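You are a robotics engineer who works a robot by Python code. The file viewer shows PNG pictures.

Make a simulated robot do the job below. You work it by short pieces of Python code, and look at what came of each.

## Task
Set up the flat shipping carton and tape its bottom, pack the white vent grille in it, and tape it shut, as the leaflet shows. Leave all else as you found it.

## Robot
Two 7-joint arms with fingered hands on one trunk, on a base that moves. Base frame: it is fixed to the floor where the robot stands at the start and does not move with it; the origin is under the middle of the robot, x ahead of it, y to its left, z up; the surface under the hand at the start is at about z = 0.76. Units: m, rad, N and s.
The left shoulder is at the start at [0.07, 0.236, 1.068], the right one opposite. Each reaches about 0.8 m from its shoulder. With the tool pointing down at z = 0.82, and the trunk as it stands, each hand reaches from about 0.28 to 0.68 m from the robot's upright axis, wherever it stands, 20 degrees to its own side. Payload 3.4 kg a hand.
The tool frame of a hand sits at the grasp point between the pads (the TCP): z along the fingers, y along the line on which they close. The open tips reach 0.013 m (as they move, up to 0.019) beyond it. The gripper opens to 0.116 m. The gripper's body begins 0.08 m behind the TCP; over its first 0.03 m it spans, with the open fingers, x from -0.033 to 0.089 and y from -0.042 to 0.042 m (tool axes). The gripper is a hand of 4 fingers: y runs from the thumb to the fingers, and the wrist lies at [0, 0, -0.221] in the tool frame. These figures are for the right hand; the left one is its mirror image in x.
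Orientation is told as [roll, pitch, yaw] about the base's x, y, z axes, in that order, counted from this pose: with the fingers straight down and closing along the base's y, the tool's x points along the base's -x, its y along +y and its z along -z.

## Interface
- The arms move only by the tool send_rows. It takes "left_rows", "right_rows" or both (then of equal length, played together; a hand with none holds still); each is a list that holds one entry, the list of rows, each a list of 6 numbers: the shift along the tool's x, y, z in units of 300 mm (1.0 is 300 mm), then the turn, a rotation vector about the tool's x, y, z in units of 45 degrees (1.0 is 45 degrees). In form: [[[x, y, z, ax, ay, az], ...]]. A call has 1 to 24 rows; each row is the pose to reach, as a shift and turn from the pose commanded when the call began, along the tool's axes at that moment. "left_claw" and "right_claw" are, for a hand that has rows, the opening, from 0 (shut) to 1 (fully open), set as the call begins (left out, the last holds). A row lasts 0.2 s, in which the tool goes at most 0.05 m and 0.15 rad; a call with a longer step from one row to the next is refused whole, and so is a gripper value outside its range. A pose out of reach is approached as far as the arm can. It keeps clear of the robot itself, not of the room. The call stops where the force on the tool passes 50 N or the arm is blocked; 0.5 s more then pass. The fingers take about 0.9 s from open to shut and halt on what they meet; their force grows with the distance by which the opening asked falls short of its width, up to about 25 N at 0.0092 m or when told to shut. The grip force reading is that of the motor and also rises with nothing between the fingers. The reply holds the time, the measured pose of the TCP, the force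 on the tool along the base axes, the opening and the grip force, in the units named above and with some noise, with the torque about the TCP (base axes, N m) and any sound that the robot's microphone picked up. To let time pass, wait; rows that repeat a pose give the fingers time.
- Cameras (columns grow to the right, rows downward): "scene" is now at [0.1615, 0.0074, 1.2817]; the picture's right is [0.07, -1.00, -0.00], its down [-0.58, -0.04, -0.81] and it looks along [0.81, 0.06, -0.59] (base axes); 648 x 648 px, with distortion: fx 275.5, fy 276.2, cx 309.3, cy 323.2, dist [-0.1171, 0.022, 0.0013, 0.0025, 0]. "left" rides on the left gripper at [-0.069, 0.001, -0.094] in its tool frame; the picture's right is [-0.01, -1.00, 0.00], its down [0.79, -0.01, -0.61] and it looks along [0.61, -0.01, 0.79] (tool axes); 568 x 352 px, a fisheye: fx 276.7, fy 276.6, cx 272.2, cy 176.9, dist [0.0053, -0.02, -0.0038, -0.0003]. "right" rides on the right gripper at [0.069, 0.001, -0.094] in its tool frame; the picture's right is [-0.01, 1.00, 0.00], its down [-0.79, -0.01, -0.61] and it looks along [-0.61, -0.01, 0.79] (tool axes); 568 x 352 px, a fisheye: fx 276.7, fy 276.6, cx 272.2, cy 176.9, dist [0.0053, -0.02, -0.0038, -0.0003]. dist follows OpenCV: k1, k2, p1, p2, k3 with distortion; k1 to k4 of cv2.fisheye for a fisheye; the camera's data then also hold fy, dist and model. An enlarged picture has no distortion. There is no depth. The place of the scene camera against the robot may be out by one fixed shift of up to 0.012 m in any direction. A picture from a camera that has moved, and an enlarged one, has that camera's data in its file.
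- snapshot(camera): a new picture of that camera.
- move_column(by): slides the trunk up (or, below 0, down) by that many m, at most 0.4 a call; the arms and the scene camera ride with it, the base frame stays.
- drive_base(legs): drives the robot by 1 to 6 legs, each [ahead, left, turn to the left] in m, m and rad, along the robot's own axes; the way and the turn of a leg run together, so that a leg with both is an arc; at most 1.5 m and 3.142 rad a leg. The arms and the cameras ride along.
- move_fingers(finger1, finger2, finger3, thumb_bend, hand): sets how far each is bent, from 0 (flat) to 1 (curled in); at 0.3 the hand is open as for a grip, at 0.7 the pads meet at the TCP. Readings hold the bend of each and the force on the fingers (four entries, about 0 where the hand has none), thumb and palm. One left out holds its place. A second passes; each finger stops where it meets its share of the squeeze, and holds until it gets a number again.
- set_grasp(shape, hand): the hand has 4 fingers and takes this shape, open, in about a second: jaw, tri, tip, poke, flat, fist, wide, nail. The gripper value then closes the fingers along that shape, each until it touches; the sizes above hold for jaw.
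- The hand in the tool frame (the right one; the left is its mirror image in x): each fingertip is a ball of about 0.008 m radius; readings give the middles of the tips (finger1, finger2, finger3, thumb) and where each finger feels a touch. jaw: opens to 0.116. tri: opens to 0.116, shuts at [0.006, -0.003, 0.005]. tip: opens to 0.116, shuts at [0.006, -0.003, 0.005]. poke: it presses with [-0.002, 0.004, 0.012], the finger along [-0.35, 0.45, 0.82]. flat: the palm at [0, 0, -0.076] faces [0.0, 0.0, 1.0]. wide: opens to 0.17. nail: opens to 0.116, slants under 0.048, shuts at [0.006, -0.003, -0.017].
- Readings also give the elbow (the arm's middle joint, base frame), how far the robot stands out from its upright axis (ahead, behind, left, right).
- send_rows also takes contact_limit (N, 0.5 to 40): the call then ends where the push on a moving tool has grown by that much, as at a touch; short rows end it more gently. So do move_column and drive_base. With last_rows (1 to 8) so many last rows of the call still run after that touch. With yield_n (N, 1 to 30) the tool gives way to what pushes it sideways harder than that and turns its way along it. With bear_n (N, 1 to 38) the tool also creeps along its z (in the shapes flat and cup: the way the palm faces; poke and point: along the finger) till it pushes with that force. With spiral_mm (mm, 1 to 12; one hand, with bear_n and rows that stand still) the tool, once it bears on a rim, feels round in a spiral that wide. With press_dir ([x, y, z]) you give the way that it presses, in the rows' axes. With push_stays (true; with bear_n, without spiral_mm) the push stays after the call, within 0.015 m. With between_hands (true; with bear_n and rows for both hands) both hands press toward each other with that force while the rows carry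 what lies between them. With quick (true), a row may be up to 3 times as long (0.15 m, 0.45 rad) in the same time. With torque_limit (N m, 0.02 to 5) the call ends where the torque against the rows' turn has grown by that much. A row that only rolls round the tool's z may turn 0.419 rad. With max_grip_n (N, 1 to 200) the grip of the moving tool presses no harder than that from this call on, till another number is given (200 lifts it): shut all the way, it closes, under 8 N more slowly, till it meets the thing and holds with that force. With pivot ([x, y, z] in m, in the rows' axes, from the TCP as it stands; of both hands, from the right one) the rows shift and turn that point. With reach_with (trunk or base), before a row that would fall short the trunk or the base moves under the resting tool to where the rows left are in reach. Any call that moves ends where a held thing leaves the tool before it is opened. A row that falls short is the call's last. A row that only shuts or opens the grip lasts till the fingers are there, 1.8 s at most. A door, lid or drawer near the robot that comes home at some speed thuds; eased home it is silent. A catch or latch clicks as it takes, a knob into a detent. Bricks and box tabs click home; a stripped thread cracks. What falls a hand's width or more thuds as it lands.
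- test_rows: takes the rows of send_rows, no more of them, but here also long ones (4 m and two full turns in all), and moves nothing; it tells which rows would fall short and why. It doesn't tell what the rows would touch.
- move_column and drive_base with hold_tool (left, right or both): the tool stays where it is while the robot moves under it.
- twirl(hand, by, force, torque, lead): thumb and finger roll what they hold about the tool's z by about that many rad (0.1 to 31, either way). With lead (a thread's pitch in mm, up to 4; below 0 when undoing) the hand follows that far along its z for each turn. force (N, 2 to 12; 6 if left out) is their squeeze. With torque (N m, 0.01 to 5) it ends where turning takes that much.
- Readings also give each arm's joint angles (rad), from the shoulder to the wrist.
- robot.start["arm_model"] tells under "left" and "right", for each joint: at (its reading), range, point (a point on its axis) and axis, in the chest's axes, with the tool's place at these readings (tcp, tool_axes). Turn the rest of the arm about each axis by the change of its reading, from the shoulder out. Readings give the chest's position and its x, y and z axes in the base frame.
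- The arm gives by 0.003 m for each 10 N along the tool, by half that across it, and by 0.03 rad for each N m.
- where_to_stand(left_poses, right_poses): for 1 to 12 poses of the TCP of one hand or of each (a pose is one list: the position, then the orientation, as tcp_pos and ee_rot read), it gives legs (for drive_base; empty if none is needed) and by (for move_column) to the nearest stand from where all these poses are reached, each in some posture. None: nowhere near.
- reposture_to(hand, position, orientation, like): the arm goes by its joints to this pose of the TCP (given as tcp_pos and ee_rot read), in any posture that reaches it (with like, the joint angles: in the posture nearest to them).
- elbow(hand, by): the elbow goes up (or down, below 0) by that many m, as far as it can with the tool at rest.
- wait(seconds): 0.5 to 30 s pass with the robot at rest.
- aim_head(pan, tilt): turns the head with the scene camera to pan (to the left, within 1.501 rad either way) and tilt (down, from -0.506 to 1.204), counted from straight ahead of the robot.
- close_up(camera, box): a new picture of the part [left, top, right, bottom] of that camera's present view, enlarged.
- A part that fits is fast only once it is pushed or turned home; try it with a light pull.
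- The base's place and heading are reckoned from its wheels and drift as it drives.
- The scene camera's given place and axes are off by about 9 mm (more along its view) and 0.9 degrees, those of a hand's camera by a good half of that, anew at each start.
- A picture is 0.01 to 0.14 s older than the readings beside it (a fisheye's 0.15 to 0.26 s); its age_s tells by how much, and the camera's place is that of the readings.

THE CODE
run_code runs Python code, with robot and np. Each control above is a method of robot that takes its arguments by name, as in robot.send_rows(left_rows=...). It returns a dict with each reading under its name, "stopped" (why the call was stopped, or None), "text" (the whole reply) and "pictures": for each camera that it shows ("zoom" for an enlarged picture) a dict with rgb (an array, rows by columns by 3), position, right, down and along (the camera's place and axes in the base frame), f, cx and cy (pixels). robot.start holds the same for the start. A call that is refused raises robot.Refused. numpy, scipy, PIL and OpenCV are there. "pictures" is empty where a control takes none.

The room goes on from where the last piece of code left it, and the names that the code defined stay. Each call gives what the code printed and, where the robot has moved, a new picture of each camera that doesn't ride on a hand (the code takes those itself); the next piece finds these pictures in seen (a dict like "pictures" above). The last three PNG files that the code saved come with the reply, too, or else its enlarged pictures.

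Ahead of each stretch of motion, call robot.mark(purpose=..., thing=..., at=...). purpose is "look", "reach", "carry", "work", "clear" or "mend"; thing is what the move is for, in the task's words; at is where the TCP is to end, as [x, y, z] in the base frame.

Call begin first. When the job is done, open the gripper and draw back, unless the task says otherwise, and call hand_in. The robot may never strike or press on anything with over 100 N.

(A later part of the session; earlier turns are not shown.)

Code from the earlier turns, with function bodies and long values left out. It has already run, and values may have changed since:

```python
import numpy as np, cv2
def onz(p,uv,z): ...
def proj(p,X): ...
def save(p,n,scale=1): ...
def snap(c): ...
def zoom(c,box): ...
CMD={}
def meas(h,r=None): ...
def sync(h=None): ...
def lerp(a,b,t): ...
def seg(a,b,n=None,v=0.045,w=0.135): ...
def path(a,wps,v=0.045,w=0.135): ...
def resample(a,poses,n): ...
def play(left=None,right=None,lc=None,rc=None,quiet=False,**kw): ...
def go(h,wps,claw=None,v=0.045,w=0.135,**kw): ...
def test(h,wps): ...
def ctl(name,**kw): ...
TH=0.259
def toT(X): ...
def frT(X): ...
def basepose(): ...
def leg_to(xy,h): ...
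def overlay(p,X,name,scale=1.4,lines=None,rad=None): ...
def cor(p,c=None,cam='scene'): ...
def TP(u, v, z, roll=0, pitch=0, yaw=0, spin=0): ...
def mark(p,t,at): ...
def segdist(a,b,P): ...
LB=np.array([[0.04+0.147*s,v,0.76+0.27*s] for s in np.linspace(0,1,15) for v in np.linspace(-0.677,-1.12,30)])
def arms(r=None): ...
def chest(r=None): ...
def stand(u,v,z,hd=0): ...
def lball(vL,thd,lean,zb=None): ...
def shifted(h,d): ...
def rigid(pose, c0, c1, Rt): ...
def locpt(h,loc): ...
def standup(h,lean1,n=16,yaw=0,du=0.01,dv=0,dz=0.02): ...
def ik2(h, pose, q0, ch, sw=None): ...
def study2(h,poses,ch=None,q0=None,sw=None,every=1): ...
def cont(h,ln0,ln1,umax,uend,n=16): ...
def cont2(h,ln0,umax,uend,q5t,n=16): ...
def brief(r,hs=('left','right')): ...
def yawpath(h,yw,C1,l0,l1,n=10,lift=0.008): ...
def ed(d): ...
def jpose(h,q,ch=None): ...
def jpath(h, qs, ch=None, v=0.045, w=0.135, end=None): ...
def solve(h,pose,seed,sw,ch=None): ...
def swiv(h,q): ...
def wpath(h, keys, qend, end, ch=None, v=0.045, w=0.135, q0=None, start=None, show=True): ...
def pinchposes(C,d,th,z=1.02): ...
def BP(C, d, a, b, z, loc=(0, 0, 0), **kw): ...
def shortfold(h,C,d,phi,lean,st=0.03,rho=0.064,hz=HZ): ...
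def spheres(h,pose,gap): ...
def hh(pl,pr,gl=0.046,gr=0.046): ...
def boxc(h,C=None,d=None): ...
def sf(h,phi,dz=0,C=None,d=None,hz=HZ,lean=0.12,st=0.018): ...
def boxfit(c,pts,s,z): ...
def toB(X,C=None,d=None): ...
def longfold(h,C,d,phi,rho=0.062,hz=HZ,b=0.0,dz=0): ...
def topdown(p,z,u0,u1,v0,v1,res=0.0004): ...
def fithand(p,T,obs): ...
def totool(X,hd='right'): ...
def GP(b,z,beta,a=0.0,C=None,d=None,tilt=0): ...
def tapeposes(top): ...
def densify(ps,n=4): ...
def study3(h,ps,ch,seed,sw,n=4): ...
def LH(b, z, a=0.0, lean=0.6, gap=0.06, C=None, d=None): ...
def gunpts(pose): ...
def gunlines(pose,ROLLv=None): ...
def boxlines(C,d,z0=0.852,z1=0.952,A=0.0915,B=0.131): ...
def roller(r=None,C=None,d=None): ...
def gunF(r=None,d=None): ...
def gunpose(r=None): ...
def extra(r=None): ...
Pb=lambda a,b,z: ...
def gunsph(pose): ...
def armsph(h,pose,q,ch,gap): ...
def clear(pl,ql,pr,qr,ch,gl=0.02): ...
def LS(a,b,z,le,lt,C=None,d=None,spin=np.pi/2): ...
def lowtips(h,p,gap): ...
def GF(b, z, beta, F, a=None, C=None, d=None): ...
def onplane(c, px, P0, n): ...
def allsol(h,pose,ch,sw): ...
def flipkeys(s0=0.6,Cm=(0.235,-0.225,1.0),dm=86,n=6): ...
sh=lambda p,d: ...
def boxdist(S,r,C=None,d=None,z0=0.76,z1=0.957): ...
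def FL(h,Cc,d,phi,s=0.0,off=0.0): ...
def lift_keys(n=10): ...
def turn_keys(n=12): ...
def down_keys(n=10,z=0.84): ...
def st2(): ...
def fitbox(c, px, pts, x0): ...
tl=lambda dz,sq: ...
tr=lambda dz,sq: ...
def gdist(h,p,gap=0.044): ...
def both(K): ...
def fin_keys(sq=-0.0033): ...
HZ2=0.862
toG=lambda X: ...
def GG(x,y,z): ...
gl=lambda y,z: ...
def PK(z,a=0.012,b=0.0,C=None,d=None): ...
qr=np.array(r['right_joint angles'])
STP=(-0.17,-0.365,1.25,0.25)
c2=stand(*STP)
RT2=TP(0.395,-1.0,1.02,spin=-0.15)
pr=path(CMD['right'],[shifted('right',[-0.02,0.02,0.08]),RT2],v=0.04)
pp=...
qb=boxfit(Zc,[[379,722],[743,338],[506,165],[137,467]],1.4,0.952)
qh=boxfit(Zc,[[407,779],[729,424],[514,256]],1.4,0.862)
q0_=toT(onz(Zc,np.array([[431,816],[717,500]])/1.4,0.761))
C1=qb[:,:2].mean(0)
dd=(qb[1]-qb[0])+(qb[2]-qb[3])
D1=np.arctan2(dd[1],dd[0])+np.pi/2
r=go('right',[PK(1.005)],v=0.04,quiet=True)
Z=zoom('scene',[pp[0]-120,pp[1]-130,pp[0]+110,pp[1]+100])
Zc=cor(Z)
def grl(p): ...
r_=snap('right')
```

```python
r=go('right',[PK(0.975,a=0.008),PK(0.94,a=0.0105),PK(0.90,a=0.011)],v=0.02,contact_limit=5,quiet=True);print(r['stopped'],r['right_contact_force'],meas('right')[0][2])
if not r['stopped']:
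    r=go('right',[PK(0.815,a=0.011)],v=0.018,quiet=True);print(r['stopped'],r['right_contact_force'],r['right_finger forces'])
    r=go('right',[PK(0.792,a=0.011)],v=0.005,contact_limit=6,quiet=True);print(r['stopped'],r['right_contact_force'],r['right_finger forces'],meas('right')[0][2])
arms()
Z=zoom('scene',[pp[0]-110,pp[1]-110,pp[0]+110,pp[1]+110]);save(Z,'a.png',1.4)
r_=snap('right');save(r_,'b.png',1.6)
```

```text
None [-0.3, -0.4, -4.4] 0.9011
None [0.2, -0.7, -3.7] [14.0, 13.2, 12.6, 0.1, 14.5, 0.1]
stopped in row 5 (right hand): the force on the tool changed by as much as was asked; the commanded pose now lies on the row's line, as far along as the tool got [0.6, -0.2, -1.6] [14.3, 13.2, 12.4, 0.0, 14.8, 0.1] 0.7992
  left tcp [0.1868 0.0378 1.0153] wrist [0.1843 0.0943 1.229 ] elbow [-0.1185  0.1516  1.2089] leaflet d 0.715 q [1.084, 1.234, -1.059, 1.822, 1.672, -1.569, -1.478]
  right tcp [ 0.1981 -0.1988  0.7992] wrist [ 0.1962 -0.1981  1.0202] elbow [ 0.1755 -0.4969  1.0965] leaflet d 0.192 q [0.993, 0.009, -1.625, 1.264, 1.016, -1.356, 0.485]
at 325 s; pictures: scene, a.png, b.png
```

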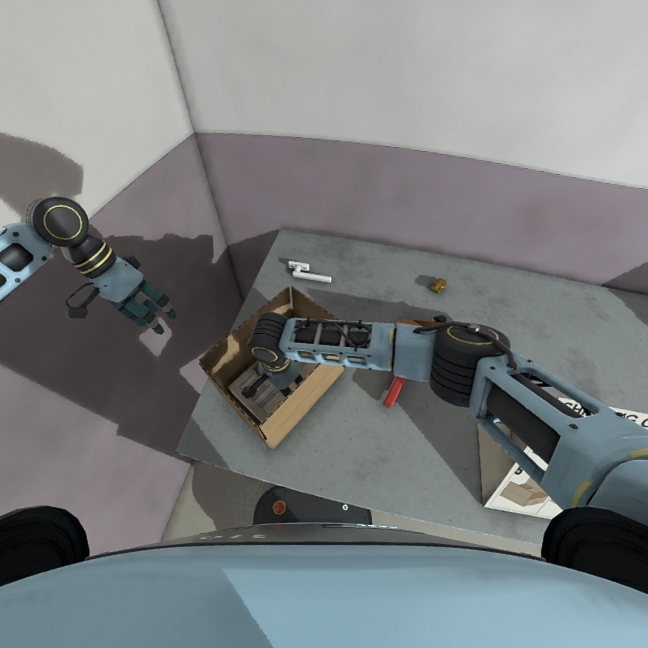

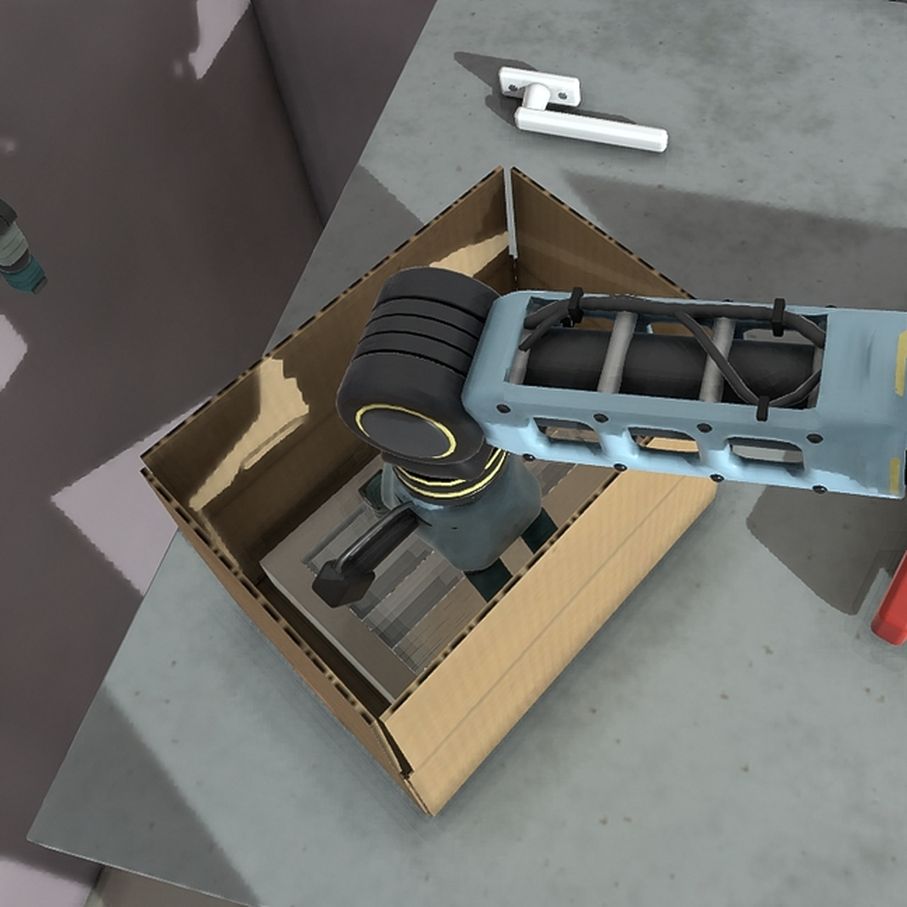

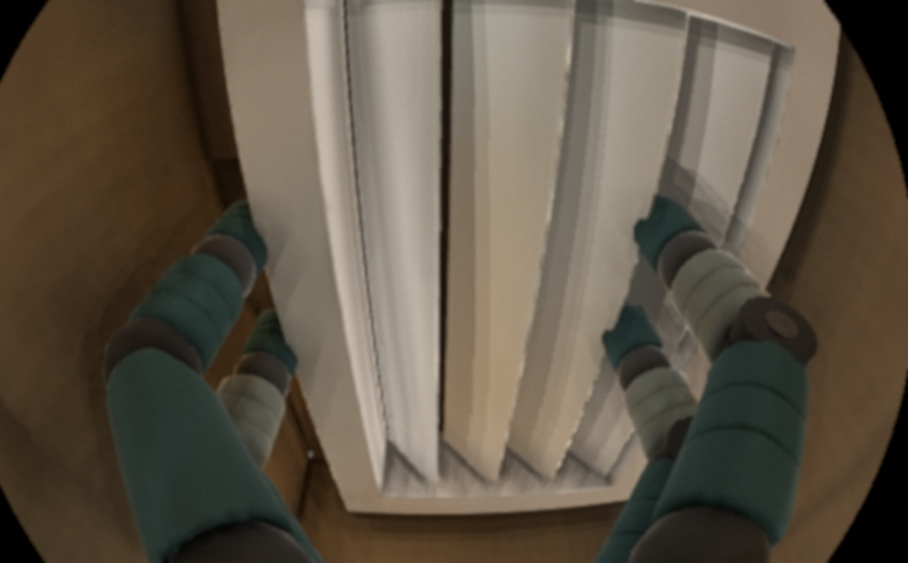

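```python
HZ2=0.862;CL=0.06;YF=0.008+CL*0.058
def sf2(h,phi,dz=0,db=0,C=None,d=None,hz=None,st=0.018,lean=0.13):
    C=C1 if C is None else C;d=D1 if d is None else d;hz=HZ2 if hz is None else hz
    s=1 if h=='left' else -1;f=np.radians(phi)
    rho=0.078-0.016*np.clip((phi-10)/70,0,1)
    yl=-s*YF*np.clip((83-phi)/8,-1,1)          # inner tips first, outer tips once the flap slopes inward
    rho=rho+0.012*np.clip((phi-75)/16,-0,1)*-1+0.010*np.clip((phi-91)/30,0,1)
    b=s*(0.1293-(rho*np.sin(f)-0.0108*np.cos(f))+db);z=hz+rho*np.cos(f)+0.0108*np.sin(f)+dz
    return BP(C,d,-s*st,b,z,[0,yl,0.004],roll=-s*lean)
PH=[0,12,24,36,48,60,72,83,94,105,115,122]
for ph in [-12]+PH: print(ph,np.round(toB(toT(sf2('left',ph)[0]))[0],3),end='; ')
ch=chest()
r0=shifted('right',ed(D1)[0]*0.001+[0,0,0.012])
wr=[shifted('right',ed(D1)[0]*0.003+[0,0,0.19]),sf2('right',-10,dz=0.06),sf2('right',-10)]
wr.insert(1,(lerp(wr[0],wr[1],0.5)[0]+[0,0,0.005],lerp(wr[0],wr[1],0.45)[1]))
pr=path(r0,wr);pl=path(CMD['left'],[sf2('left',-10,dz=0.06,db=0.005)]);pl=resample(CMD['left'],pl,len(pr)-2);pl+=seg(pl[-1],sf2('left',-10),2)
print(len(pr),hh(pl,pr,0.02,0.1))
study2('left',pl+[sf2('left',p) for p in PH],every=4);study2('right',pr+[sf2('right',p) for p in PH],every=4)
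print(hh([sf2('left',p) for p in PH],[sf2('right',p) for p in PH],0.007,0.007))
print([boxdist(*spheres('left',p,0.02),z1=0.953) for p in pl])
```

```text
-12 [-0.018  0.168  0.939]; 0 [-0.018  0.152  0.942]; 12 [-0.018  0.136  0.943]; 24 [-0.018  0.121  0.937]; 36 [-0.018  0.108  0.929]; 48 [-0.018  0.097  0.919]; 60 [-0.018  0.089  0.907]; 72 [-0.018  0.084  0.894]; 83 [-0.018  0.076  0.884]; 94 [-0.018  0.067  0.875]; 105 [-0.018  0.063  0.864]; 115 [-0.018  0.061  0.853]; 122 [-0.018  0.062  0.845]; 19 [0.125 0.119 0.116 0.118 0.116 0.105 0.097 0.093 0.095 0.098 0.102 0.108 0.113 0.114 0.116 0.118 0.118 0.119 0.121 0.124 0.127 0.13  0.135 0.14  0.145 0.152
 0.159 0.167 0.175 0.184 0.193 0.203 0.213 0.222 0.22  0.219 0.218 0.217]
l 3 tcp [ 0.157 -0.002  1.012] err 0.000 sw 1.41 q [ 1.01  1.26 -1.01  2.03  1.61 -1.57 -1.73] el [-0.13  0.15  1.21] wr [0.16 0.04 1.23] dL 0.675
l 7 tcp [ 0.127 -0.043  1.008] err 0.000 sw 1.41 q [ 0.96  1.27 -0.99  2.25  1.53 -1.57 -1.97] el [-0.13  0.15  1.2 ] wr [ 0.12 -0.01  1.23] dL 0.636
l 11 tcp [ 0.097 -0.083  1.004] err 0.000 sw 1.41 q [ 0.96  1.26 -1.05  2.45  1.43 -1.57 -2.19] el [-0.13  0.15  1.2 ] wr [ 0.09 -0.06  1.22] dL 0.598
l 15 tcp [ 0.067 -0.123  1.   ] err 0.000 sw 1.41 q [ 1.06  1.22 -1.21  2.62  1.31 -1.56 -2.39] el [-0.11  0.15  1.2 ] wr [ 0.04 -0.11  1.22] dL 0.562
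l 19 tcp [ 0.076 -0.141  0.942] err 0.000 sw 1.41 q [ 1.08  1.11 -1.5   2.54  1.06 -1.44 -2.43] el [-0.09  0.14  1.18] wr [ 0.05 -0.13  1.16] dL 0.539
l 23 tcp [ 0.125 -0.166  0.919] err 0.000 sw 1.41 q [ 1.14  0.9  -1.58  2.32  1.05 -1.41 -2.41] el [-0.04  0.12  1.17] wr [ 0.1  -0.15  1.14] dL 0.511
l 27 tcp [ 0.152 -0.18   0.875] err 0.000 sw 1.41 q [ 1.11  0.77 -1.64  2.14  0.99 -1.33 -2.43] el [-0.02  0.1   1.15] wr [ 0.13 -0.17  1.09] dL 0.499
l 30 tcp [ 0.156 -0.182  0.845] err 0.000 sw 1.41 q [ 1.06  0.74 -1.68  2.06  0.93 -1.27 -2.44] el [-0.01  0.09  1.14] wr [ 0.13 -0.17  1.06] dL 0.499
r 3 tcp [ 0.199 -0.196  0.989] err 0.000 sw 1.23 q [ 1.26  0.06 -1.38  1.58  1.25 -1.73  0.61] el [ 0.21 -0.5   1.17] wr [ 0.2  -0.2   1.21] dL 0.230
r 7 tcp [ 0.258 -0.215  0.996] err 0.000 sw 1.23 q [ 1.27  0.16 -1.33  1.49  1.28 -1.7  -0.05] el [ 0.22 -0.52  1.18] wr [ 0.26 -0.22  1.22] dL 0.216
r 11 tcp [ 0.312 -0.233  0.999] err 0.000 sw 1.23 q [ 1.3   0.19 -1.29  1.32  1.32 -1.67 -0.72] el [ 0.22 -0.53  1.19] wr [ 0.32 -0.25  1.22] dL 0.216
r 15 tcp [ 0.362 -0.249  0.999] err 0.000 sw 1.23 q [ 1.34  0.16 -1.27  1.06  1.36 -1.67 -1.43] el [ 0.22 -0.52  1.2 ] wr [ 0.39 -0.26  1.22] dL 0.231
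r 19 tcp [ 0.363 -0.247  0.942] err 0.000 sw 1.23 q [ 1.26  0.12 -1.31  0.96  1.32 -1.57 -1.61] el [ 0.22 -0.51  1.17] wr [ 0.39 -0.26  1.16] dL 0.221
r 23 tcp [ 0.314 -0.222  0.919] err 0.000 sw 1.23 q [ 1.2   0.11 -1.36  1.11  1.3  -1.53 -1.45] el [ 0.21 -0.51  1.16] wr [ 0.34 -0.23  1.14] dL 0.211
r 27 tcp [ 0.287 -0.208  0.875] err 0.000 sw 1.23 q [ 1.13  0.07 -1.42  1.1   1.26 -1.45 -1.41] el [ 0.2  -0.5   1.14] wr [ 0.31 -0.22  1.09] dL 0.207
r 30 tcp [ 0.283 -0.206  0.845] err 0.000 sw 1.23 q [ 1.09  0.04 -1.45  1.03  1.24 -1.39 -1.44] el [ 0.19 -0.49  1.13] wr [ 0.31 -0.22  1.06] dL 0.207
[0.142 0.208 0.191 0.175 0.16  0.145 0.132 0.119 0.108 0.098 0.09  0.082 0.076 0.071 0.063 0.055 0.046 0.037 0.033 0.029 0.028 0.026 0.027 0.027]
[0.08, 0.073, 0.064, 0.056, 0.05, 0.047, 0.046, 0.042, 0.041, 0.041, 0.04, 0.039, 0.038, 0.038, 0.038, 0.038, 0.038, 0.011, -0.001]
at 325 s; pictures: none, as the robot has not moved
```

```python
e,t=ed(D1)
lf=lambda ph: 0.02+0.11*np.clip((ph+14)/60,0,1)
mark('clear','let go of the grille',shifted('right',[0,0,0.19])[0])
r=play(right=[shifted('right',[0,0,0.0015]),shifted('right',e*0.0005+[0,0,0.004]),shifted('right',e*0.001+[0,0,0.016])],rc=0.85,max_grip_n=200,quiet=True);brief(r,['right'])
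r_=snap('right');save(r_,'a.png',1.4)
if abs(r['right_contact_force'][2])<2 and not r['stopped']:
    up=shifted('right',e*0.003+[0,0,0.175])
    r=go('right',[up],quiet=True);print(r['stopped'],r['right_contact_force'])
    r_=snap('right');save(r_,'b.png',1.6)
    wr=[sf2('right',-14,dz=0.05),sf2('right',-14)]
    pr=path(CMD['right'],wr)
    l0=sf2('left',-14,lean=lf(-14));lm=lerp(CMD['left'],l0,0.5)
    pl=path(CMD['left'],[(frT([0.095,-0.03,0.985]),lm[1]),l0]);pl=resample(CMD['left'],pl,len(pr))
    print([boxdist(*spheres('left',p,0.02),z1=0.953) for p in pl],[boxdist(*spheres('right',p,0.02),z1=0.953) for p in pr],hh(pl,pr,0.02,0.05).min());study2('left',pl,every=4);print(test('left',pl)[:100])
```

```text
t 325.7 stopped: None
  right [0.5213 0.0465 0.8145] [ 0.005 -0.004 -0.209] F [-0.3, -0.7, 0.4] T [0.06, 0.0, -0.03] gap 0.0977 grip 0.2 ff [0.0, 0.0, 0.1, 0.0, 0.0, 0.1]
None [0.3, -0.1, -0.5]
[0.078, 0.065, 0.051, 0.041, 0.038, 0.03, 0.027, 0.021, 0.016, 0.012, 0.009, 0.009, 0.003, -0.002] [0.022, 0.022, 0.021, 0.021, 0.02, 0.02, 0.019, 0.019, 0.019, 0.022, 0.023, 0.027, 0.01, 0.001] 0.123
l 3 tcp [ 0.134 -0.001  0.998] err 0.000 sw 1.41 q [ 0.85  1.29 -0.9   2.08  1.59 -1.59 -1.83] el [-0.14  0.15  1.2 ] wr [0.14 0.04 1.22] dL 0.677
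l 7 tcp [ 0.09  -0.045  0.978] err 0.000 sw 1.41 q [ 0.7   1.3  -0.85  2.33  1.45 -1.58 -2.13] el [-0.15  0.15  1.19] wr [ 0.1  -0.02  1.2 ] dL 0.635
l 11 tcp [ 0.07  -0.104  0.952] err 0.000 sw 1.41 q [ 0.97  1.19 -1.29  2.48  1.25 -1.54 -2.35] el [-0.11  0.15  1.18] wr [ 0.07 -0.1   1.17] dL 0.577
l 13 tcp [ 0.059 -0.133  0.939] err 0.000 sw 1.41 q [ 1.09  1.09 -1.51  2.52  1.13 -1.53 -2.43] el [-0.08  0.14  1.18] wr [ 0.06 -0.13  1.16] dL 0.548
left hand would fall short: row 14 (row 14: joint 4 at its end (1 is at the shoulder); short by 0.00
at 327 s; pictures: scene, a.png, b.png
```

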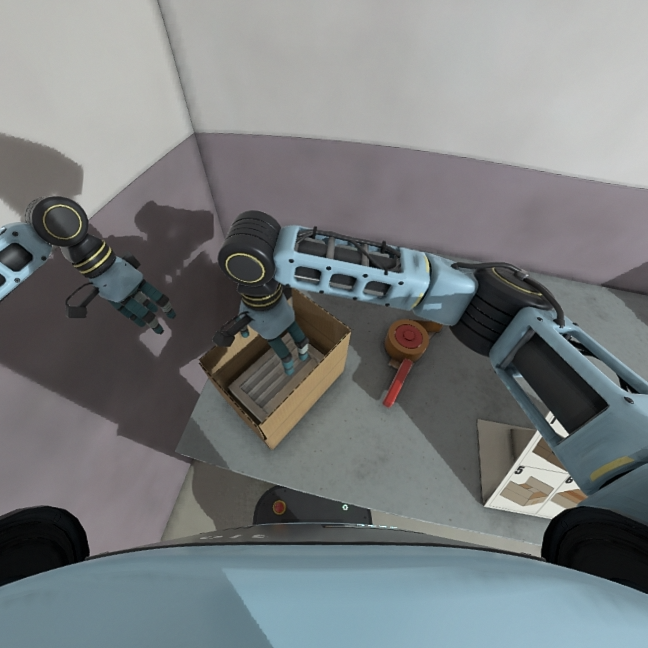

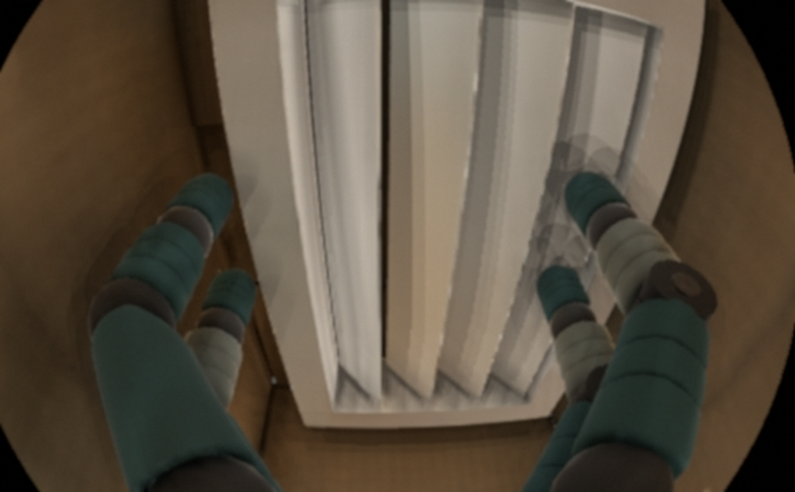

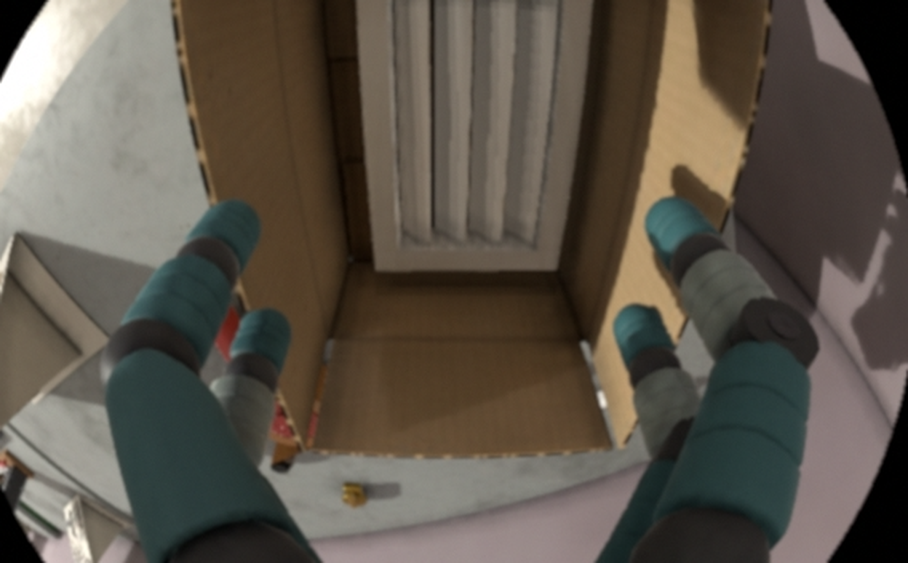

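```python
lf=lambda ph: -0.06+0.19*np.clip((ph+14)/70,0,1)
l0=sf2('left',-14,lean=lf(-14),db=0.003);lm=lerp(CMD['left'],l0,0.5)
pr=path(CMD['right'],[sf2('right',-14,dz=0.05),sf2('right',-14)])
pl=path(CMD['left'],[(frT([0.092,-0.03,0.99]),lm[1]),(frT([0.06,-0.10,0.965]),lerp(CMD['left'],l0,0.85)[1]),l0]);pl=resample(CMD['left'],pl,len(pr))
print(test('left',pl)[:100],test('right',pr)[:100])
mark('reach','the short flaps',sf2('right',-14)[0])
r=play(left=pl,right=pr,lc=CL,rc=CL,quiet=True);st2()
mark('work','fold the short flaps',sf2('right',120)[0])
PH=[0,12,24,36,48,60,72,83,94]
r=play(left=[sf2('left',p,lean=lf(p)) for p in PH],right=[sf2('right',p) for p in PH],quiet=True);st2()
Z=zoom('scene',[pp[0]-110,pp[1]-110,pp[0]+110,pp[1]+110]);save(Z,'a.png',1.4)
r_=snap('right');save(r_,'b.png',1.5);l_=snap('left');save(l_,'c.png',1.5)
```

```text
every row is in reach
left fingertips at the last pose, as now bent (base frame): [[0.341, 0.098, 0. every row is in reach
right fingertips at the last pose, as now bent (base frame): [[0.651, 0.03, 0.
t 330.6 None
  left F [0.3 0.2 0.7] ff [0.0, 0.0, 0.0, 0.0, 0.0, 0.1] q [0.937, 1.023, -1.344, 2.487, 1.154, -1.674, -2.45]
  right F [-0.   0.6  0.4] ff [0.0, 0.0, 0.0, 0.1, 0.0, 0.0] q [1.297, 0.11, -1.381, 0.873, 1.395, -1.525, -1.676]
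t 333.0 None
  left F [-2.5  1.6  3.5] ff [4.0, 0.0, 0.0, 0.0, 0.0, 0.1] q [0.883, 0.773, -1.417, 2.152, 0.908, -1.452, -2.519]
  right F [ 1.5 -0.4  3.2] ff [0.0, 0.0, 0.2, 0.0, 3.8, 0.0] q [1.164, 0.07, -1.475, 1.096, 1.311, -1.421, -1.4]
at 333 s; pictures: scene, a.png, b.png, c.png
```

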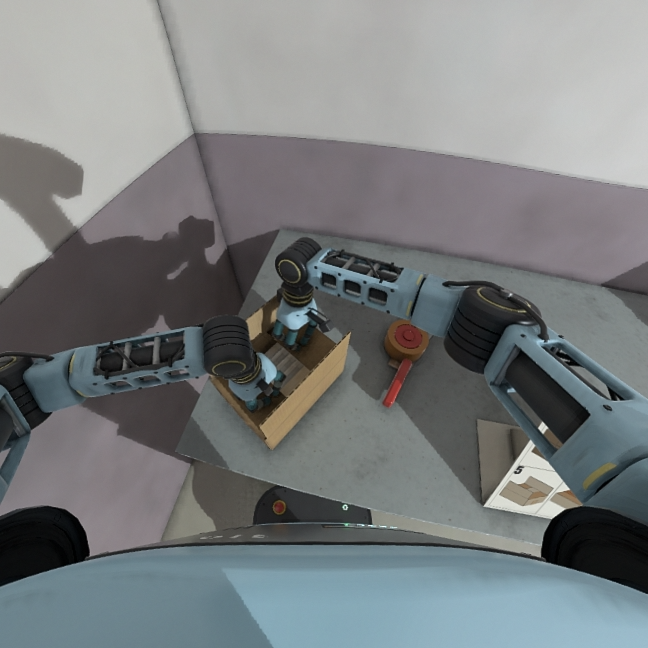

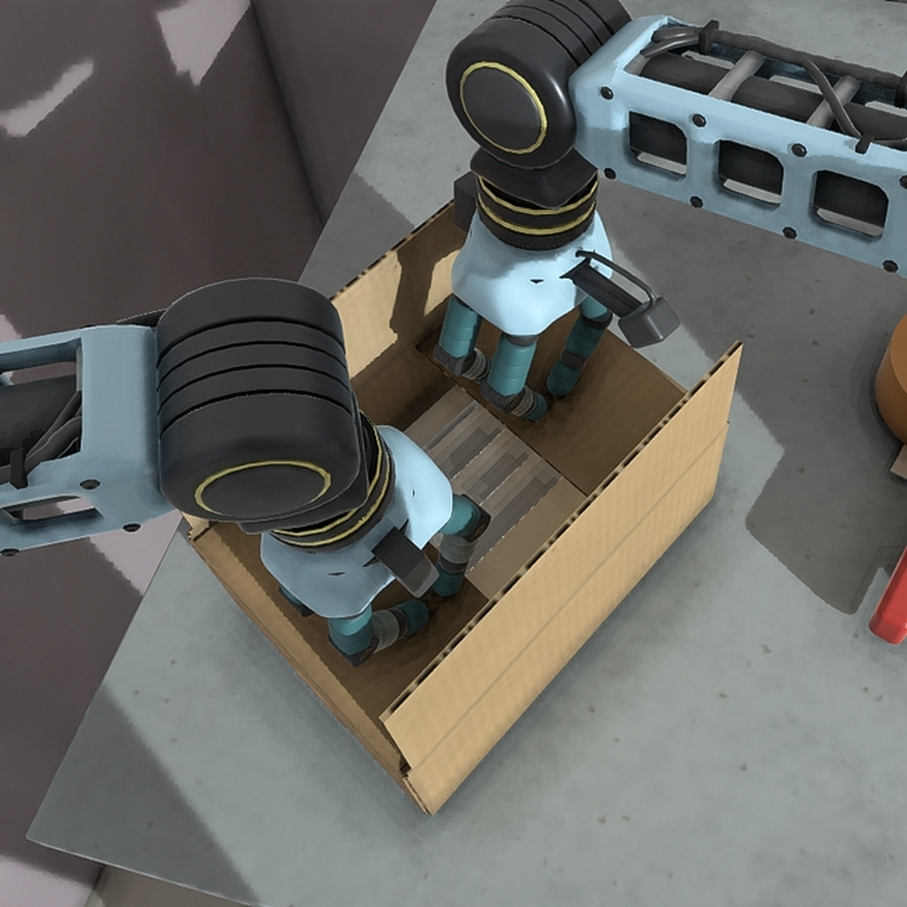

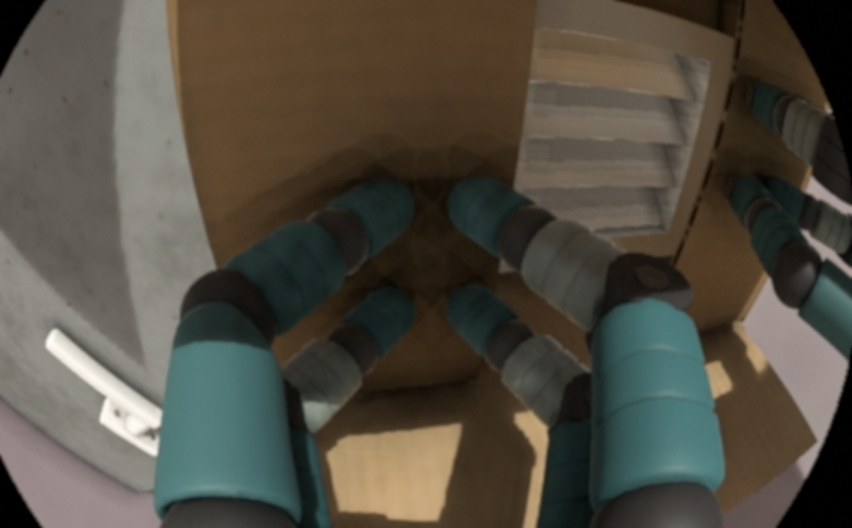

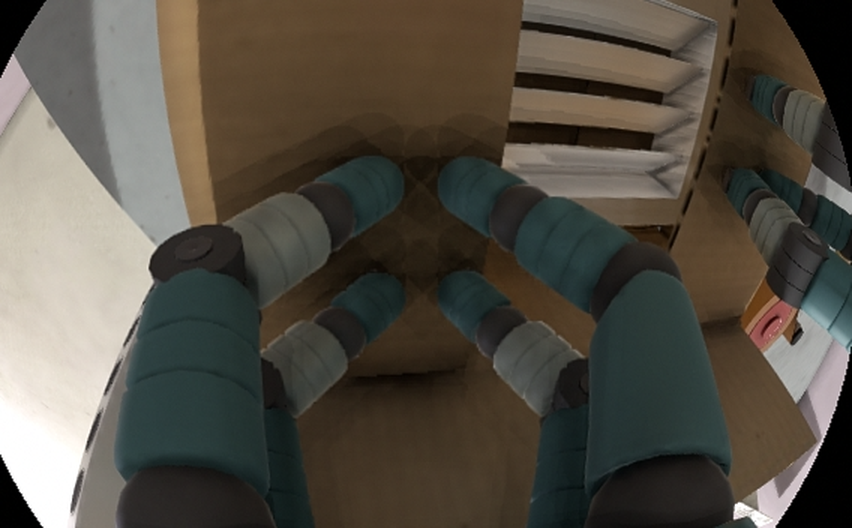

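```python
PH=[105,114,120]
r=play(left=[sf2('left',p) for p in PH],right=[sf2('right',p) for p in PH],quiet=True);st2()
PH=[123,126,129,132]
r=play(left=[sf2('left',p) for p in PH],right=[sf2('right',p) for p in PH],contact_limit=4,quiet=True);st2();print(boxc('left'),boxc('right'))
r_=snap('right');save(r_,'b.png',1.5);l_=snap('left');save(l_,'c.png',1.5)
Z=zoom('scene',[pp[0]-110,pp[1]-110,pp[0]+110,pp[1]+110]);save(Z,'a.png',1.4)
```

```text
t 334.3 None
  left F [ 0.1 -1.3  3.3] ff [1.7, 1.5, 0.0, 0.0, 0.1, 0.0] q [0.85, 0.744, -1.449, 2.073, 0.859, -1.391, -2.539]
  right F [0.  1.3 2.8] ff [0.0, 0.0, 0.8, 0.1, 2.2, 0.0] q [1.117, 0.035, -1.494, 1.031, 1.285, -1.368, -1.422]
t 335.7 None
  left F [ 2.  -0.1  3.3] ff [2.5, 1.4, 0.0, 0.0, 0.0, 0.1] q [0.831, 0.752, -1.464, 2.065, 0.831, -1.363, -2.541]
  right F [-2.2  0.8  5.7] ff [0.0, 0.0, 0.6, 0.0, 5.0, 0.0] q [1.103, 0.023, -1.496, 0.984, 1.279, -1.349, -1.454]
[-0.019   0.0678  0.836 ] [ 0.0192 -0.0662  0.8368]
at 336 s; pictures: scene, b.png, c.png, a.png
```

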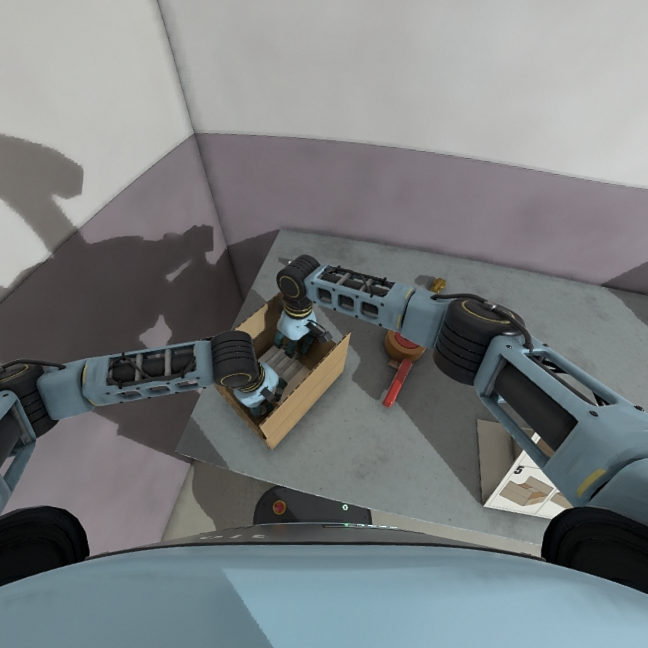

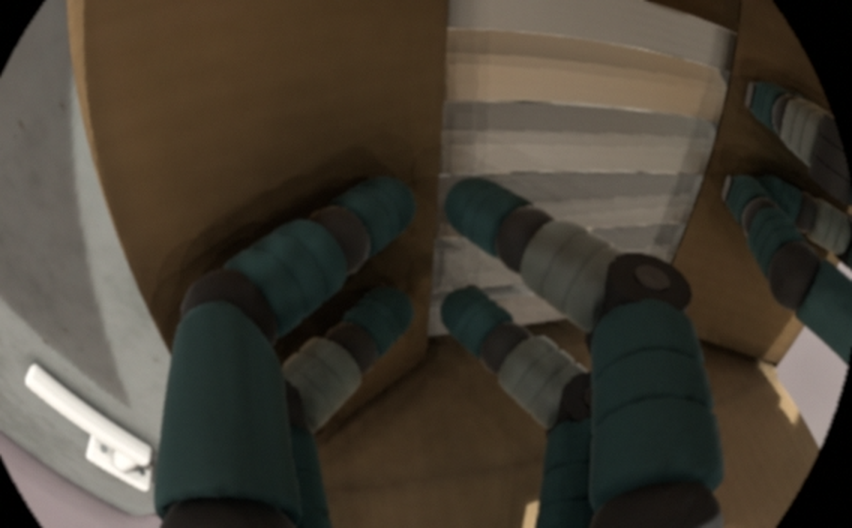

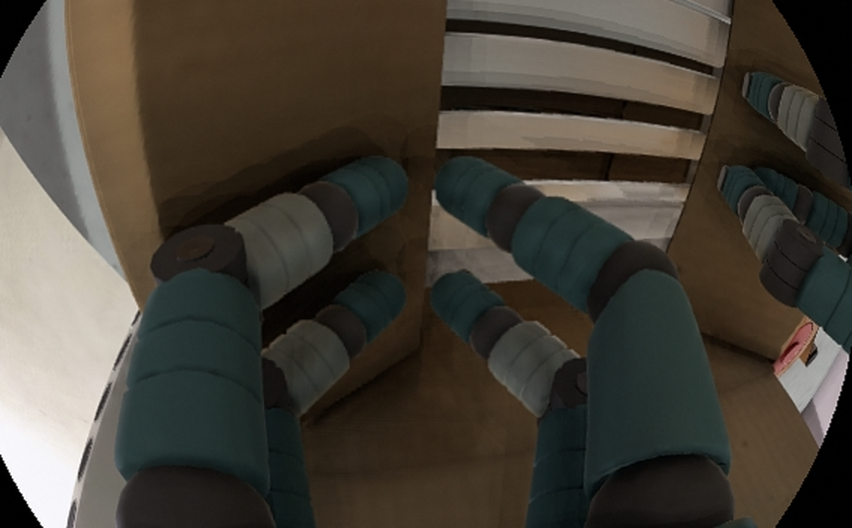

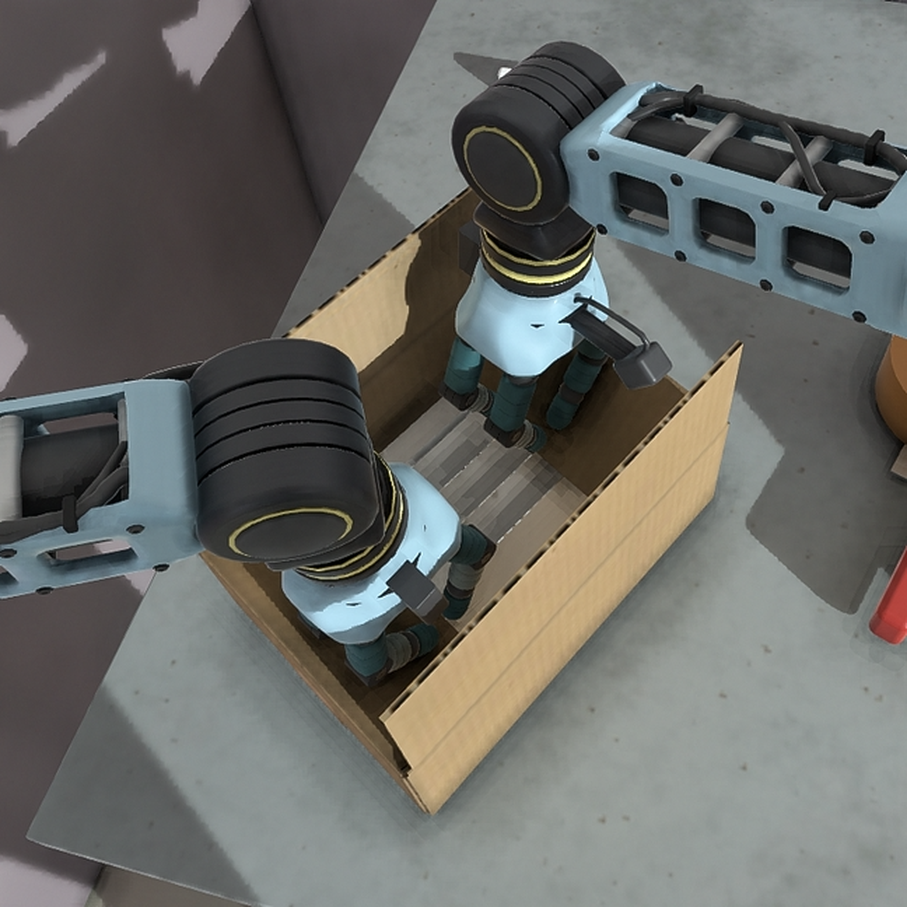

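```python
r=play(left=[sf2('left',p) for p in (134,136,138,140)],right=[sf2('right',p) for p in (133,133.5,134,134)],contact_limit=3.5,quiet=True);st2();print(boxc('left'),boxc('right'))
mark('clear','let go of the short flaps',sf2('right',94,dz=0.10)[0])
r=play(left=[sf2('left',115),sf2('left',94),sf2('left',94,dz=0.035),sf2('left',94,dz=0.07),sf2('left',94,dz=0.105)],right=[sf2('right',115),sf2('right',94),sf2('right',94,dz=0.035),sf2('right',94,dz=0.07),sf2('right',94,dz=0.105)],quiet=True);st2()
r_=snap('right');save(r_,'b.png',1.5);l_=snap('left');save(l_,'c.png',1.5)
Z=zoom('scene',[pp[0]-110,pp[1]-110,pp[0]+110,pp[1]+110]);save(Z,'a.png',1.4)
```

```text
t 336.9 stopped in row 4 (left hand): the force on the tool changed by as much as was asked; the commanded pose now lies on the row's line, as far along as the tool got
  left F [ 1.1 -1.6  3.6] ff [3.3, 0.4, 0.1, 0.0, 0.0, 0.1] q [0.829, 0.752, -1.466, 2.063, 0.827, -1.361, -2.541]
  right F [-1.9  0.5  1.5] ff [0.1, 0.1, 0.1, 0.0, 3.1, 0.1] q [1.103, 0.016, -1.496, 0.981, 1.278, -1.351, -1.45]
[-0.0197  0.0656  0.8368] [ 0.0193 -0.0657  0.8359]
t 338.5 None
  left F [-0.1 -0.5 -0.9] ff [0.1, 0.0, 0.0, 0.0, 0.0, 0.0] q [1.037, 0.794, -1.257, 2.302, 1.152, -1.649, -2.456]
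  right F [0.6 0.2 0.2] ff [0.1, 0.0, 0.0, 0.0, 0.0, 0.1] q [1.3, 0.12, -1.368, 1.264, 1.386, -1.606, -1.302]
at 338 s; pictures: scene, b.png, c.png, a.png
```

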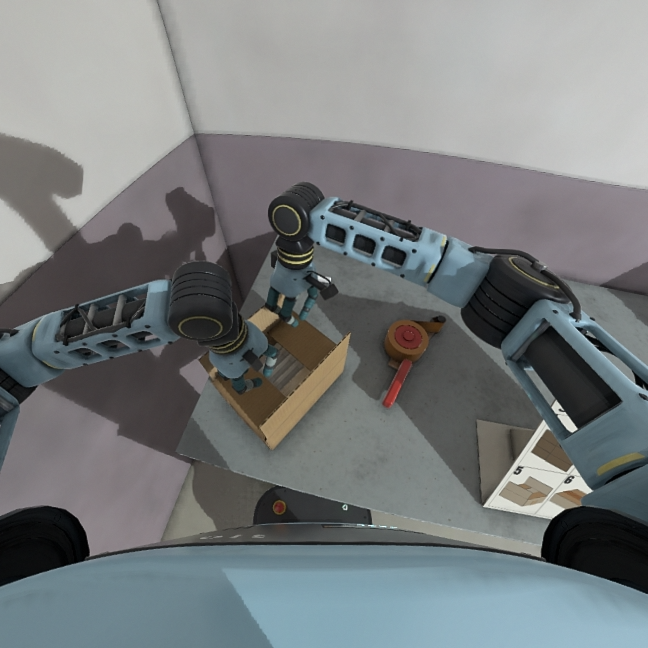

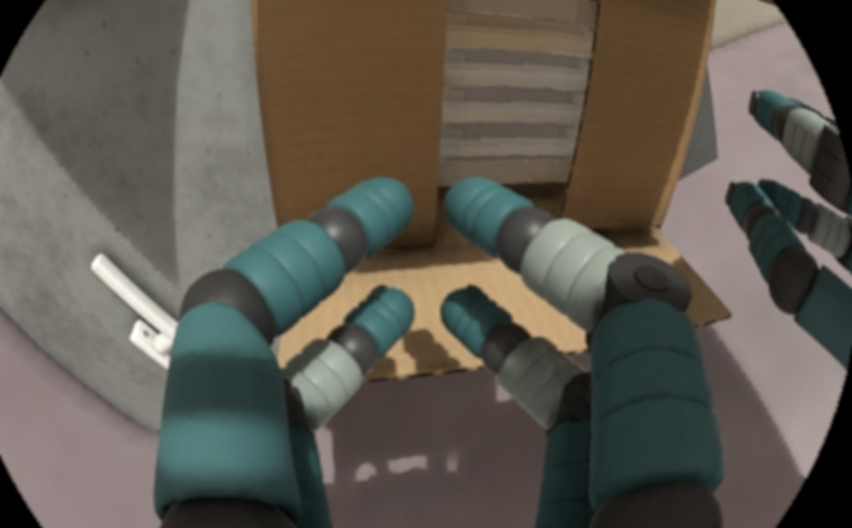

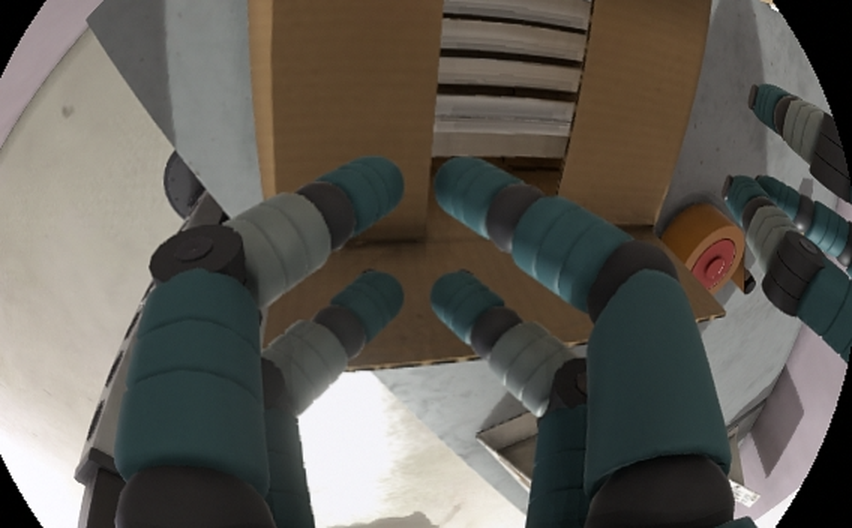

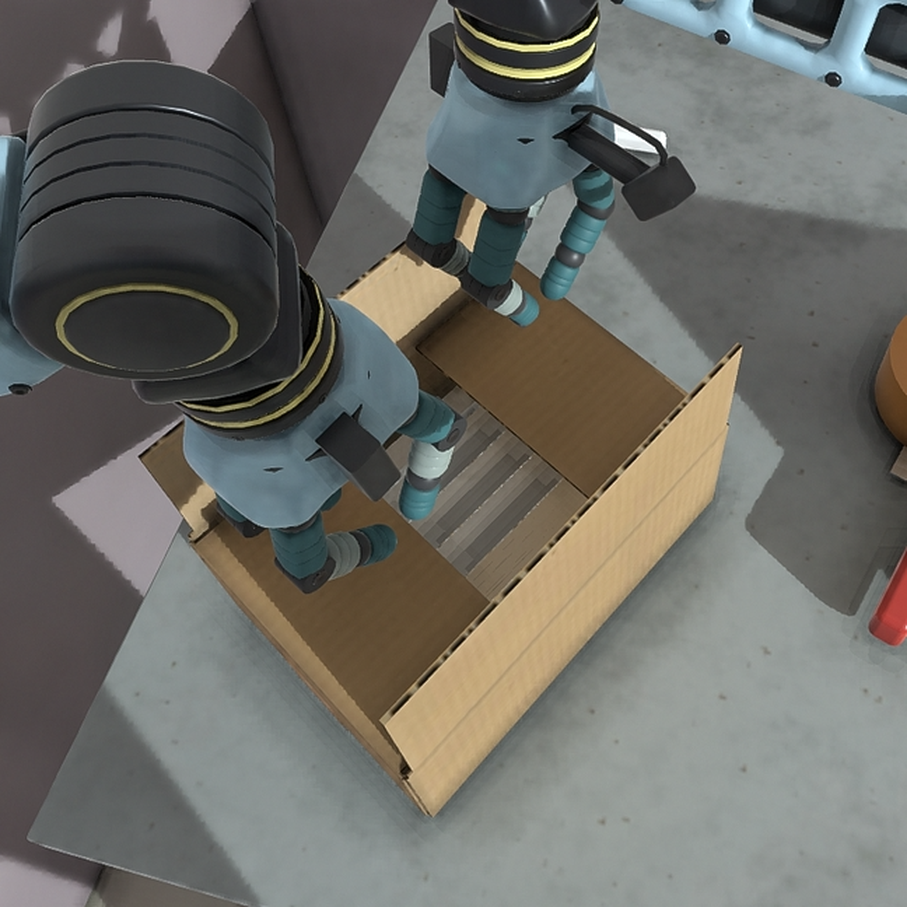

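```python
LF=lambda h,p,**k: longfold(h,C1,D1,p,hz=HZ2,**k)
pl=path(CMD['left'],[LF('left',-14,rho=0.07,dz=0.05),LF('left',-14,rho=0.07)])
pr=path(CMD['right'],[LF('right',-14,rho=0.07,dz=0.05),LF('right',-14,rho=0.07)])
n=max(len(pl),len(pr));print(len(pl),len(pr))
pl=resample(CMD['left'],pl[:-2],n-2)+pl[-2:];pr=resample(CMD['right'],pr[:-2],n-2)+pr[-2:]
PH=[0,12,24,36,48,60,72,82,88];rr=lambda p:0.07-0.008*min(1,max(0,p/40))
fl=[LF('left',p,rho=rr(p)) for p in PH];fr=[LF('right',p,rho=rr(p)) for p in PH]
print(hh(pl+fl,pr+fr,0.005,0.046))
def flapdist(h,p,gap):
    A,ra=spheres(h,p,gap);B=toB(toT(A));q=np.c_[np.abs(np.abs(B[:,0])-0.0895)-0.002,np.abs(B[:,1])-0.133,B[:,2]-0.952]
    return round(float((np.linalg.norm(np.maximum(q,0),axis=1)-ra).min()),3)
print([flapdist('left',p,0.005) for p in pl],[flapdist('right',p,0.046) for p in pr])
study2('left',pl+fl,every=3);study2('right',pr+fr,every=3);study2('right',pr+fr,every=3,sw=1.0)
print(test('left',pl+fl)[:100],test('right',pr+fr)[:100])
```

```text
6 6
[0.015 0.001 0.029 0.067 0.097 0.124 0.158 0.197 0.197 0.197 0.197 0.197 0.18  0.164 0.148 0.132 0.118 0.103 0.089 0.076 0.064 0.053 0.044 0.037 0.031 0.024
 0.022 0.022 0.023 0.025]
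[0.043, 0.014, 0.017, 0.027, 0.016, 0.003] [0.042, 0.011, 0.016, 0.027, 0.016, 0.016]
l 2 tcp [ 0.25  -0.098  0.983] err 0.000 sw 1.25 q [ 0.91  0.94 -1.03  2.05  1.15 -1.36 -2.62] el [-0.06  0.12  1.15] wr [ 0.18 -0.06  1.19] dL 0.584
l 5 tcp [ 0.282 -0.071  0.935] err 0.000 sw 1.25 q [ 0.79  0.93 -1.01  1.89  1.08 -1.16 -2.68] el [-0.07  0.11  1.14] wr [ 0.2  -0.03  1.13] dL 0.620
l 8 tcp [ 0.262 -0.11   0.936] err 0.000 sw 1.25 q [ 0.81  0.91 -1.11  2.03  0.93 -1.2  -2.49] el [-0.07  0.11  1.13] wr [ 0.17 -0.08  1.13] dL 0.577
l 11 tcp [ 0.244 -0.137  0.914] err 0.000 sw 1.25 q [ 0.82  0.87 -1.24  2.11  0.72 -1.22 -2.34] el [-0.06  0.11  1.13] wr [ 0.15 -0.12  1.11] dL 0.548
l 14 tcp [ 0.229 -0.145  0.888] err 0.000 sw 1.25 q [ 0.79  0.86 -1.34  2.13  0.56 -1.22 -2.25] el [-0.06  0.1   1.12] wr [ 0.13 -0.14  1.08] dL 0.536
r 2 tcp [ 0.19  -0.289  0.978] err 0.000 sw 1.28 q [ 1.17  0.54 -1.39  2.12  1.16 -1.55 -0.9 ] el [ 0.21 -0.63  1.16] wr [ 0.18 -0.33  1.2 ] dL 0.142
r 5 tcp [ 0.157 -0.316  0.928] err 0.000 sw 1.28 q [ 1.07  0.65 -1.54  2.28  0.91 -1.43 -0.8 ] el [ 0.2  -0.66  1.14] wr [ 0.13 -0.36  1.14] dL 0.114
r 8 tcp [ 0.178 -0.277  0.928] err 0.000 sw 1.28 q [ 1.11  0.51 -1.52  2.1   0.98 -1.44 -0.84] el [ 0.21 -0.62  1.14] wr [ 0.15 -0.32  1.14] dL 0.127
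r 11 tcp [ 0.201 -0.253  0.907] err 0.000 sw 1.28 q [ 1.12  0.36 -1.53  1.85  1.05 -1.46 -0.94] el [ 0.21 -0.58  1.14] wr [ 0.19 -0.28  1.13] dL 0.145
r 14 tcp [ 0.227 -0.251  0.882] err 0.000 sw 1.28 q [ 1.11  0.26 -1.52  1.6   1.12 -1.5  -1.08] el [ 0.21 -0.56  1.13] wr [ 0.23 -0.25  1.1 ] dL 0.161
r 2 tcp [ 0.19  -0.289  0.978] err 0.000 sw 1.00 q [ 0.9   0.46 -1.15  2.12  1.   -1.75 -1.  ] el [ 0.19 -0.62  1.1 ] wr [ 0.18 -0.33  1.2 ] dL 0.094
r 5 tcp [ 0.157 -0.316  0.928] err 0.000 sw 1.00 q [ 0.75  0.61 -1.26  2.28  0.78 -1.61 -0.96] el [ 0.16 -0.66  1.09] wr [ 0.13 -0.36  1.14] dL 0.064
r 8 tcp [ 0.178 -0.277  0.928] err 0.000 sw 1.00 q [ 0.83  0.46 -1.28  2.1   0.83 -1.62 -0.98] el [ 0.17 -0.62  1.09] wr [ 0.15 -0.32  1.14] dL 0.081
r 11 tcp [ 0.201 -0.253  0.907] err 0.000 sw 1.00 q [ 0.87  0.33 -1.29  1.85  0.87 -1.63 -1.06] el [ 0.18 -0.58  1.09] wr [ 0.19 -0.28  1.13] dL 0.111
r 14 tcp [ 0.227 -0.251  0.882] err 0.000 sw 1.00 q [ 0.9   0.23 -1.29  1.6   0.91 -1.66 -1.18] el [ 0.18 -0.55  1.09] wr [ 0.23 -0.25  1.1 ] dL 0.137
every row is in reach
left fingertips at the last pose, as now bent (base frame): [[0.524, 0.124, 0. every row is in reach
right fingertips at the last pose, as now bent (base frame): [[0.547, -0.014,
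at 338 s; pictures: scene
```

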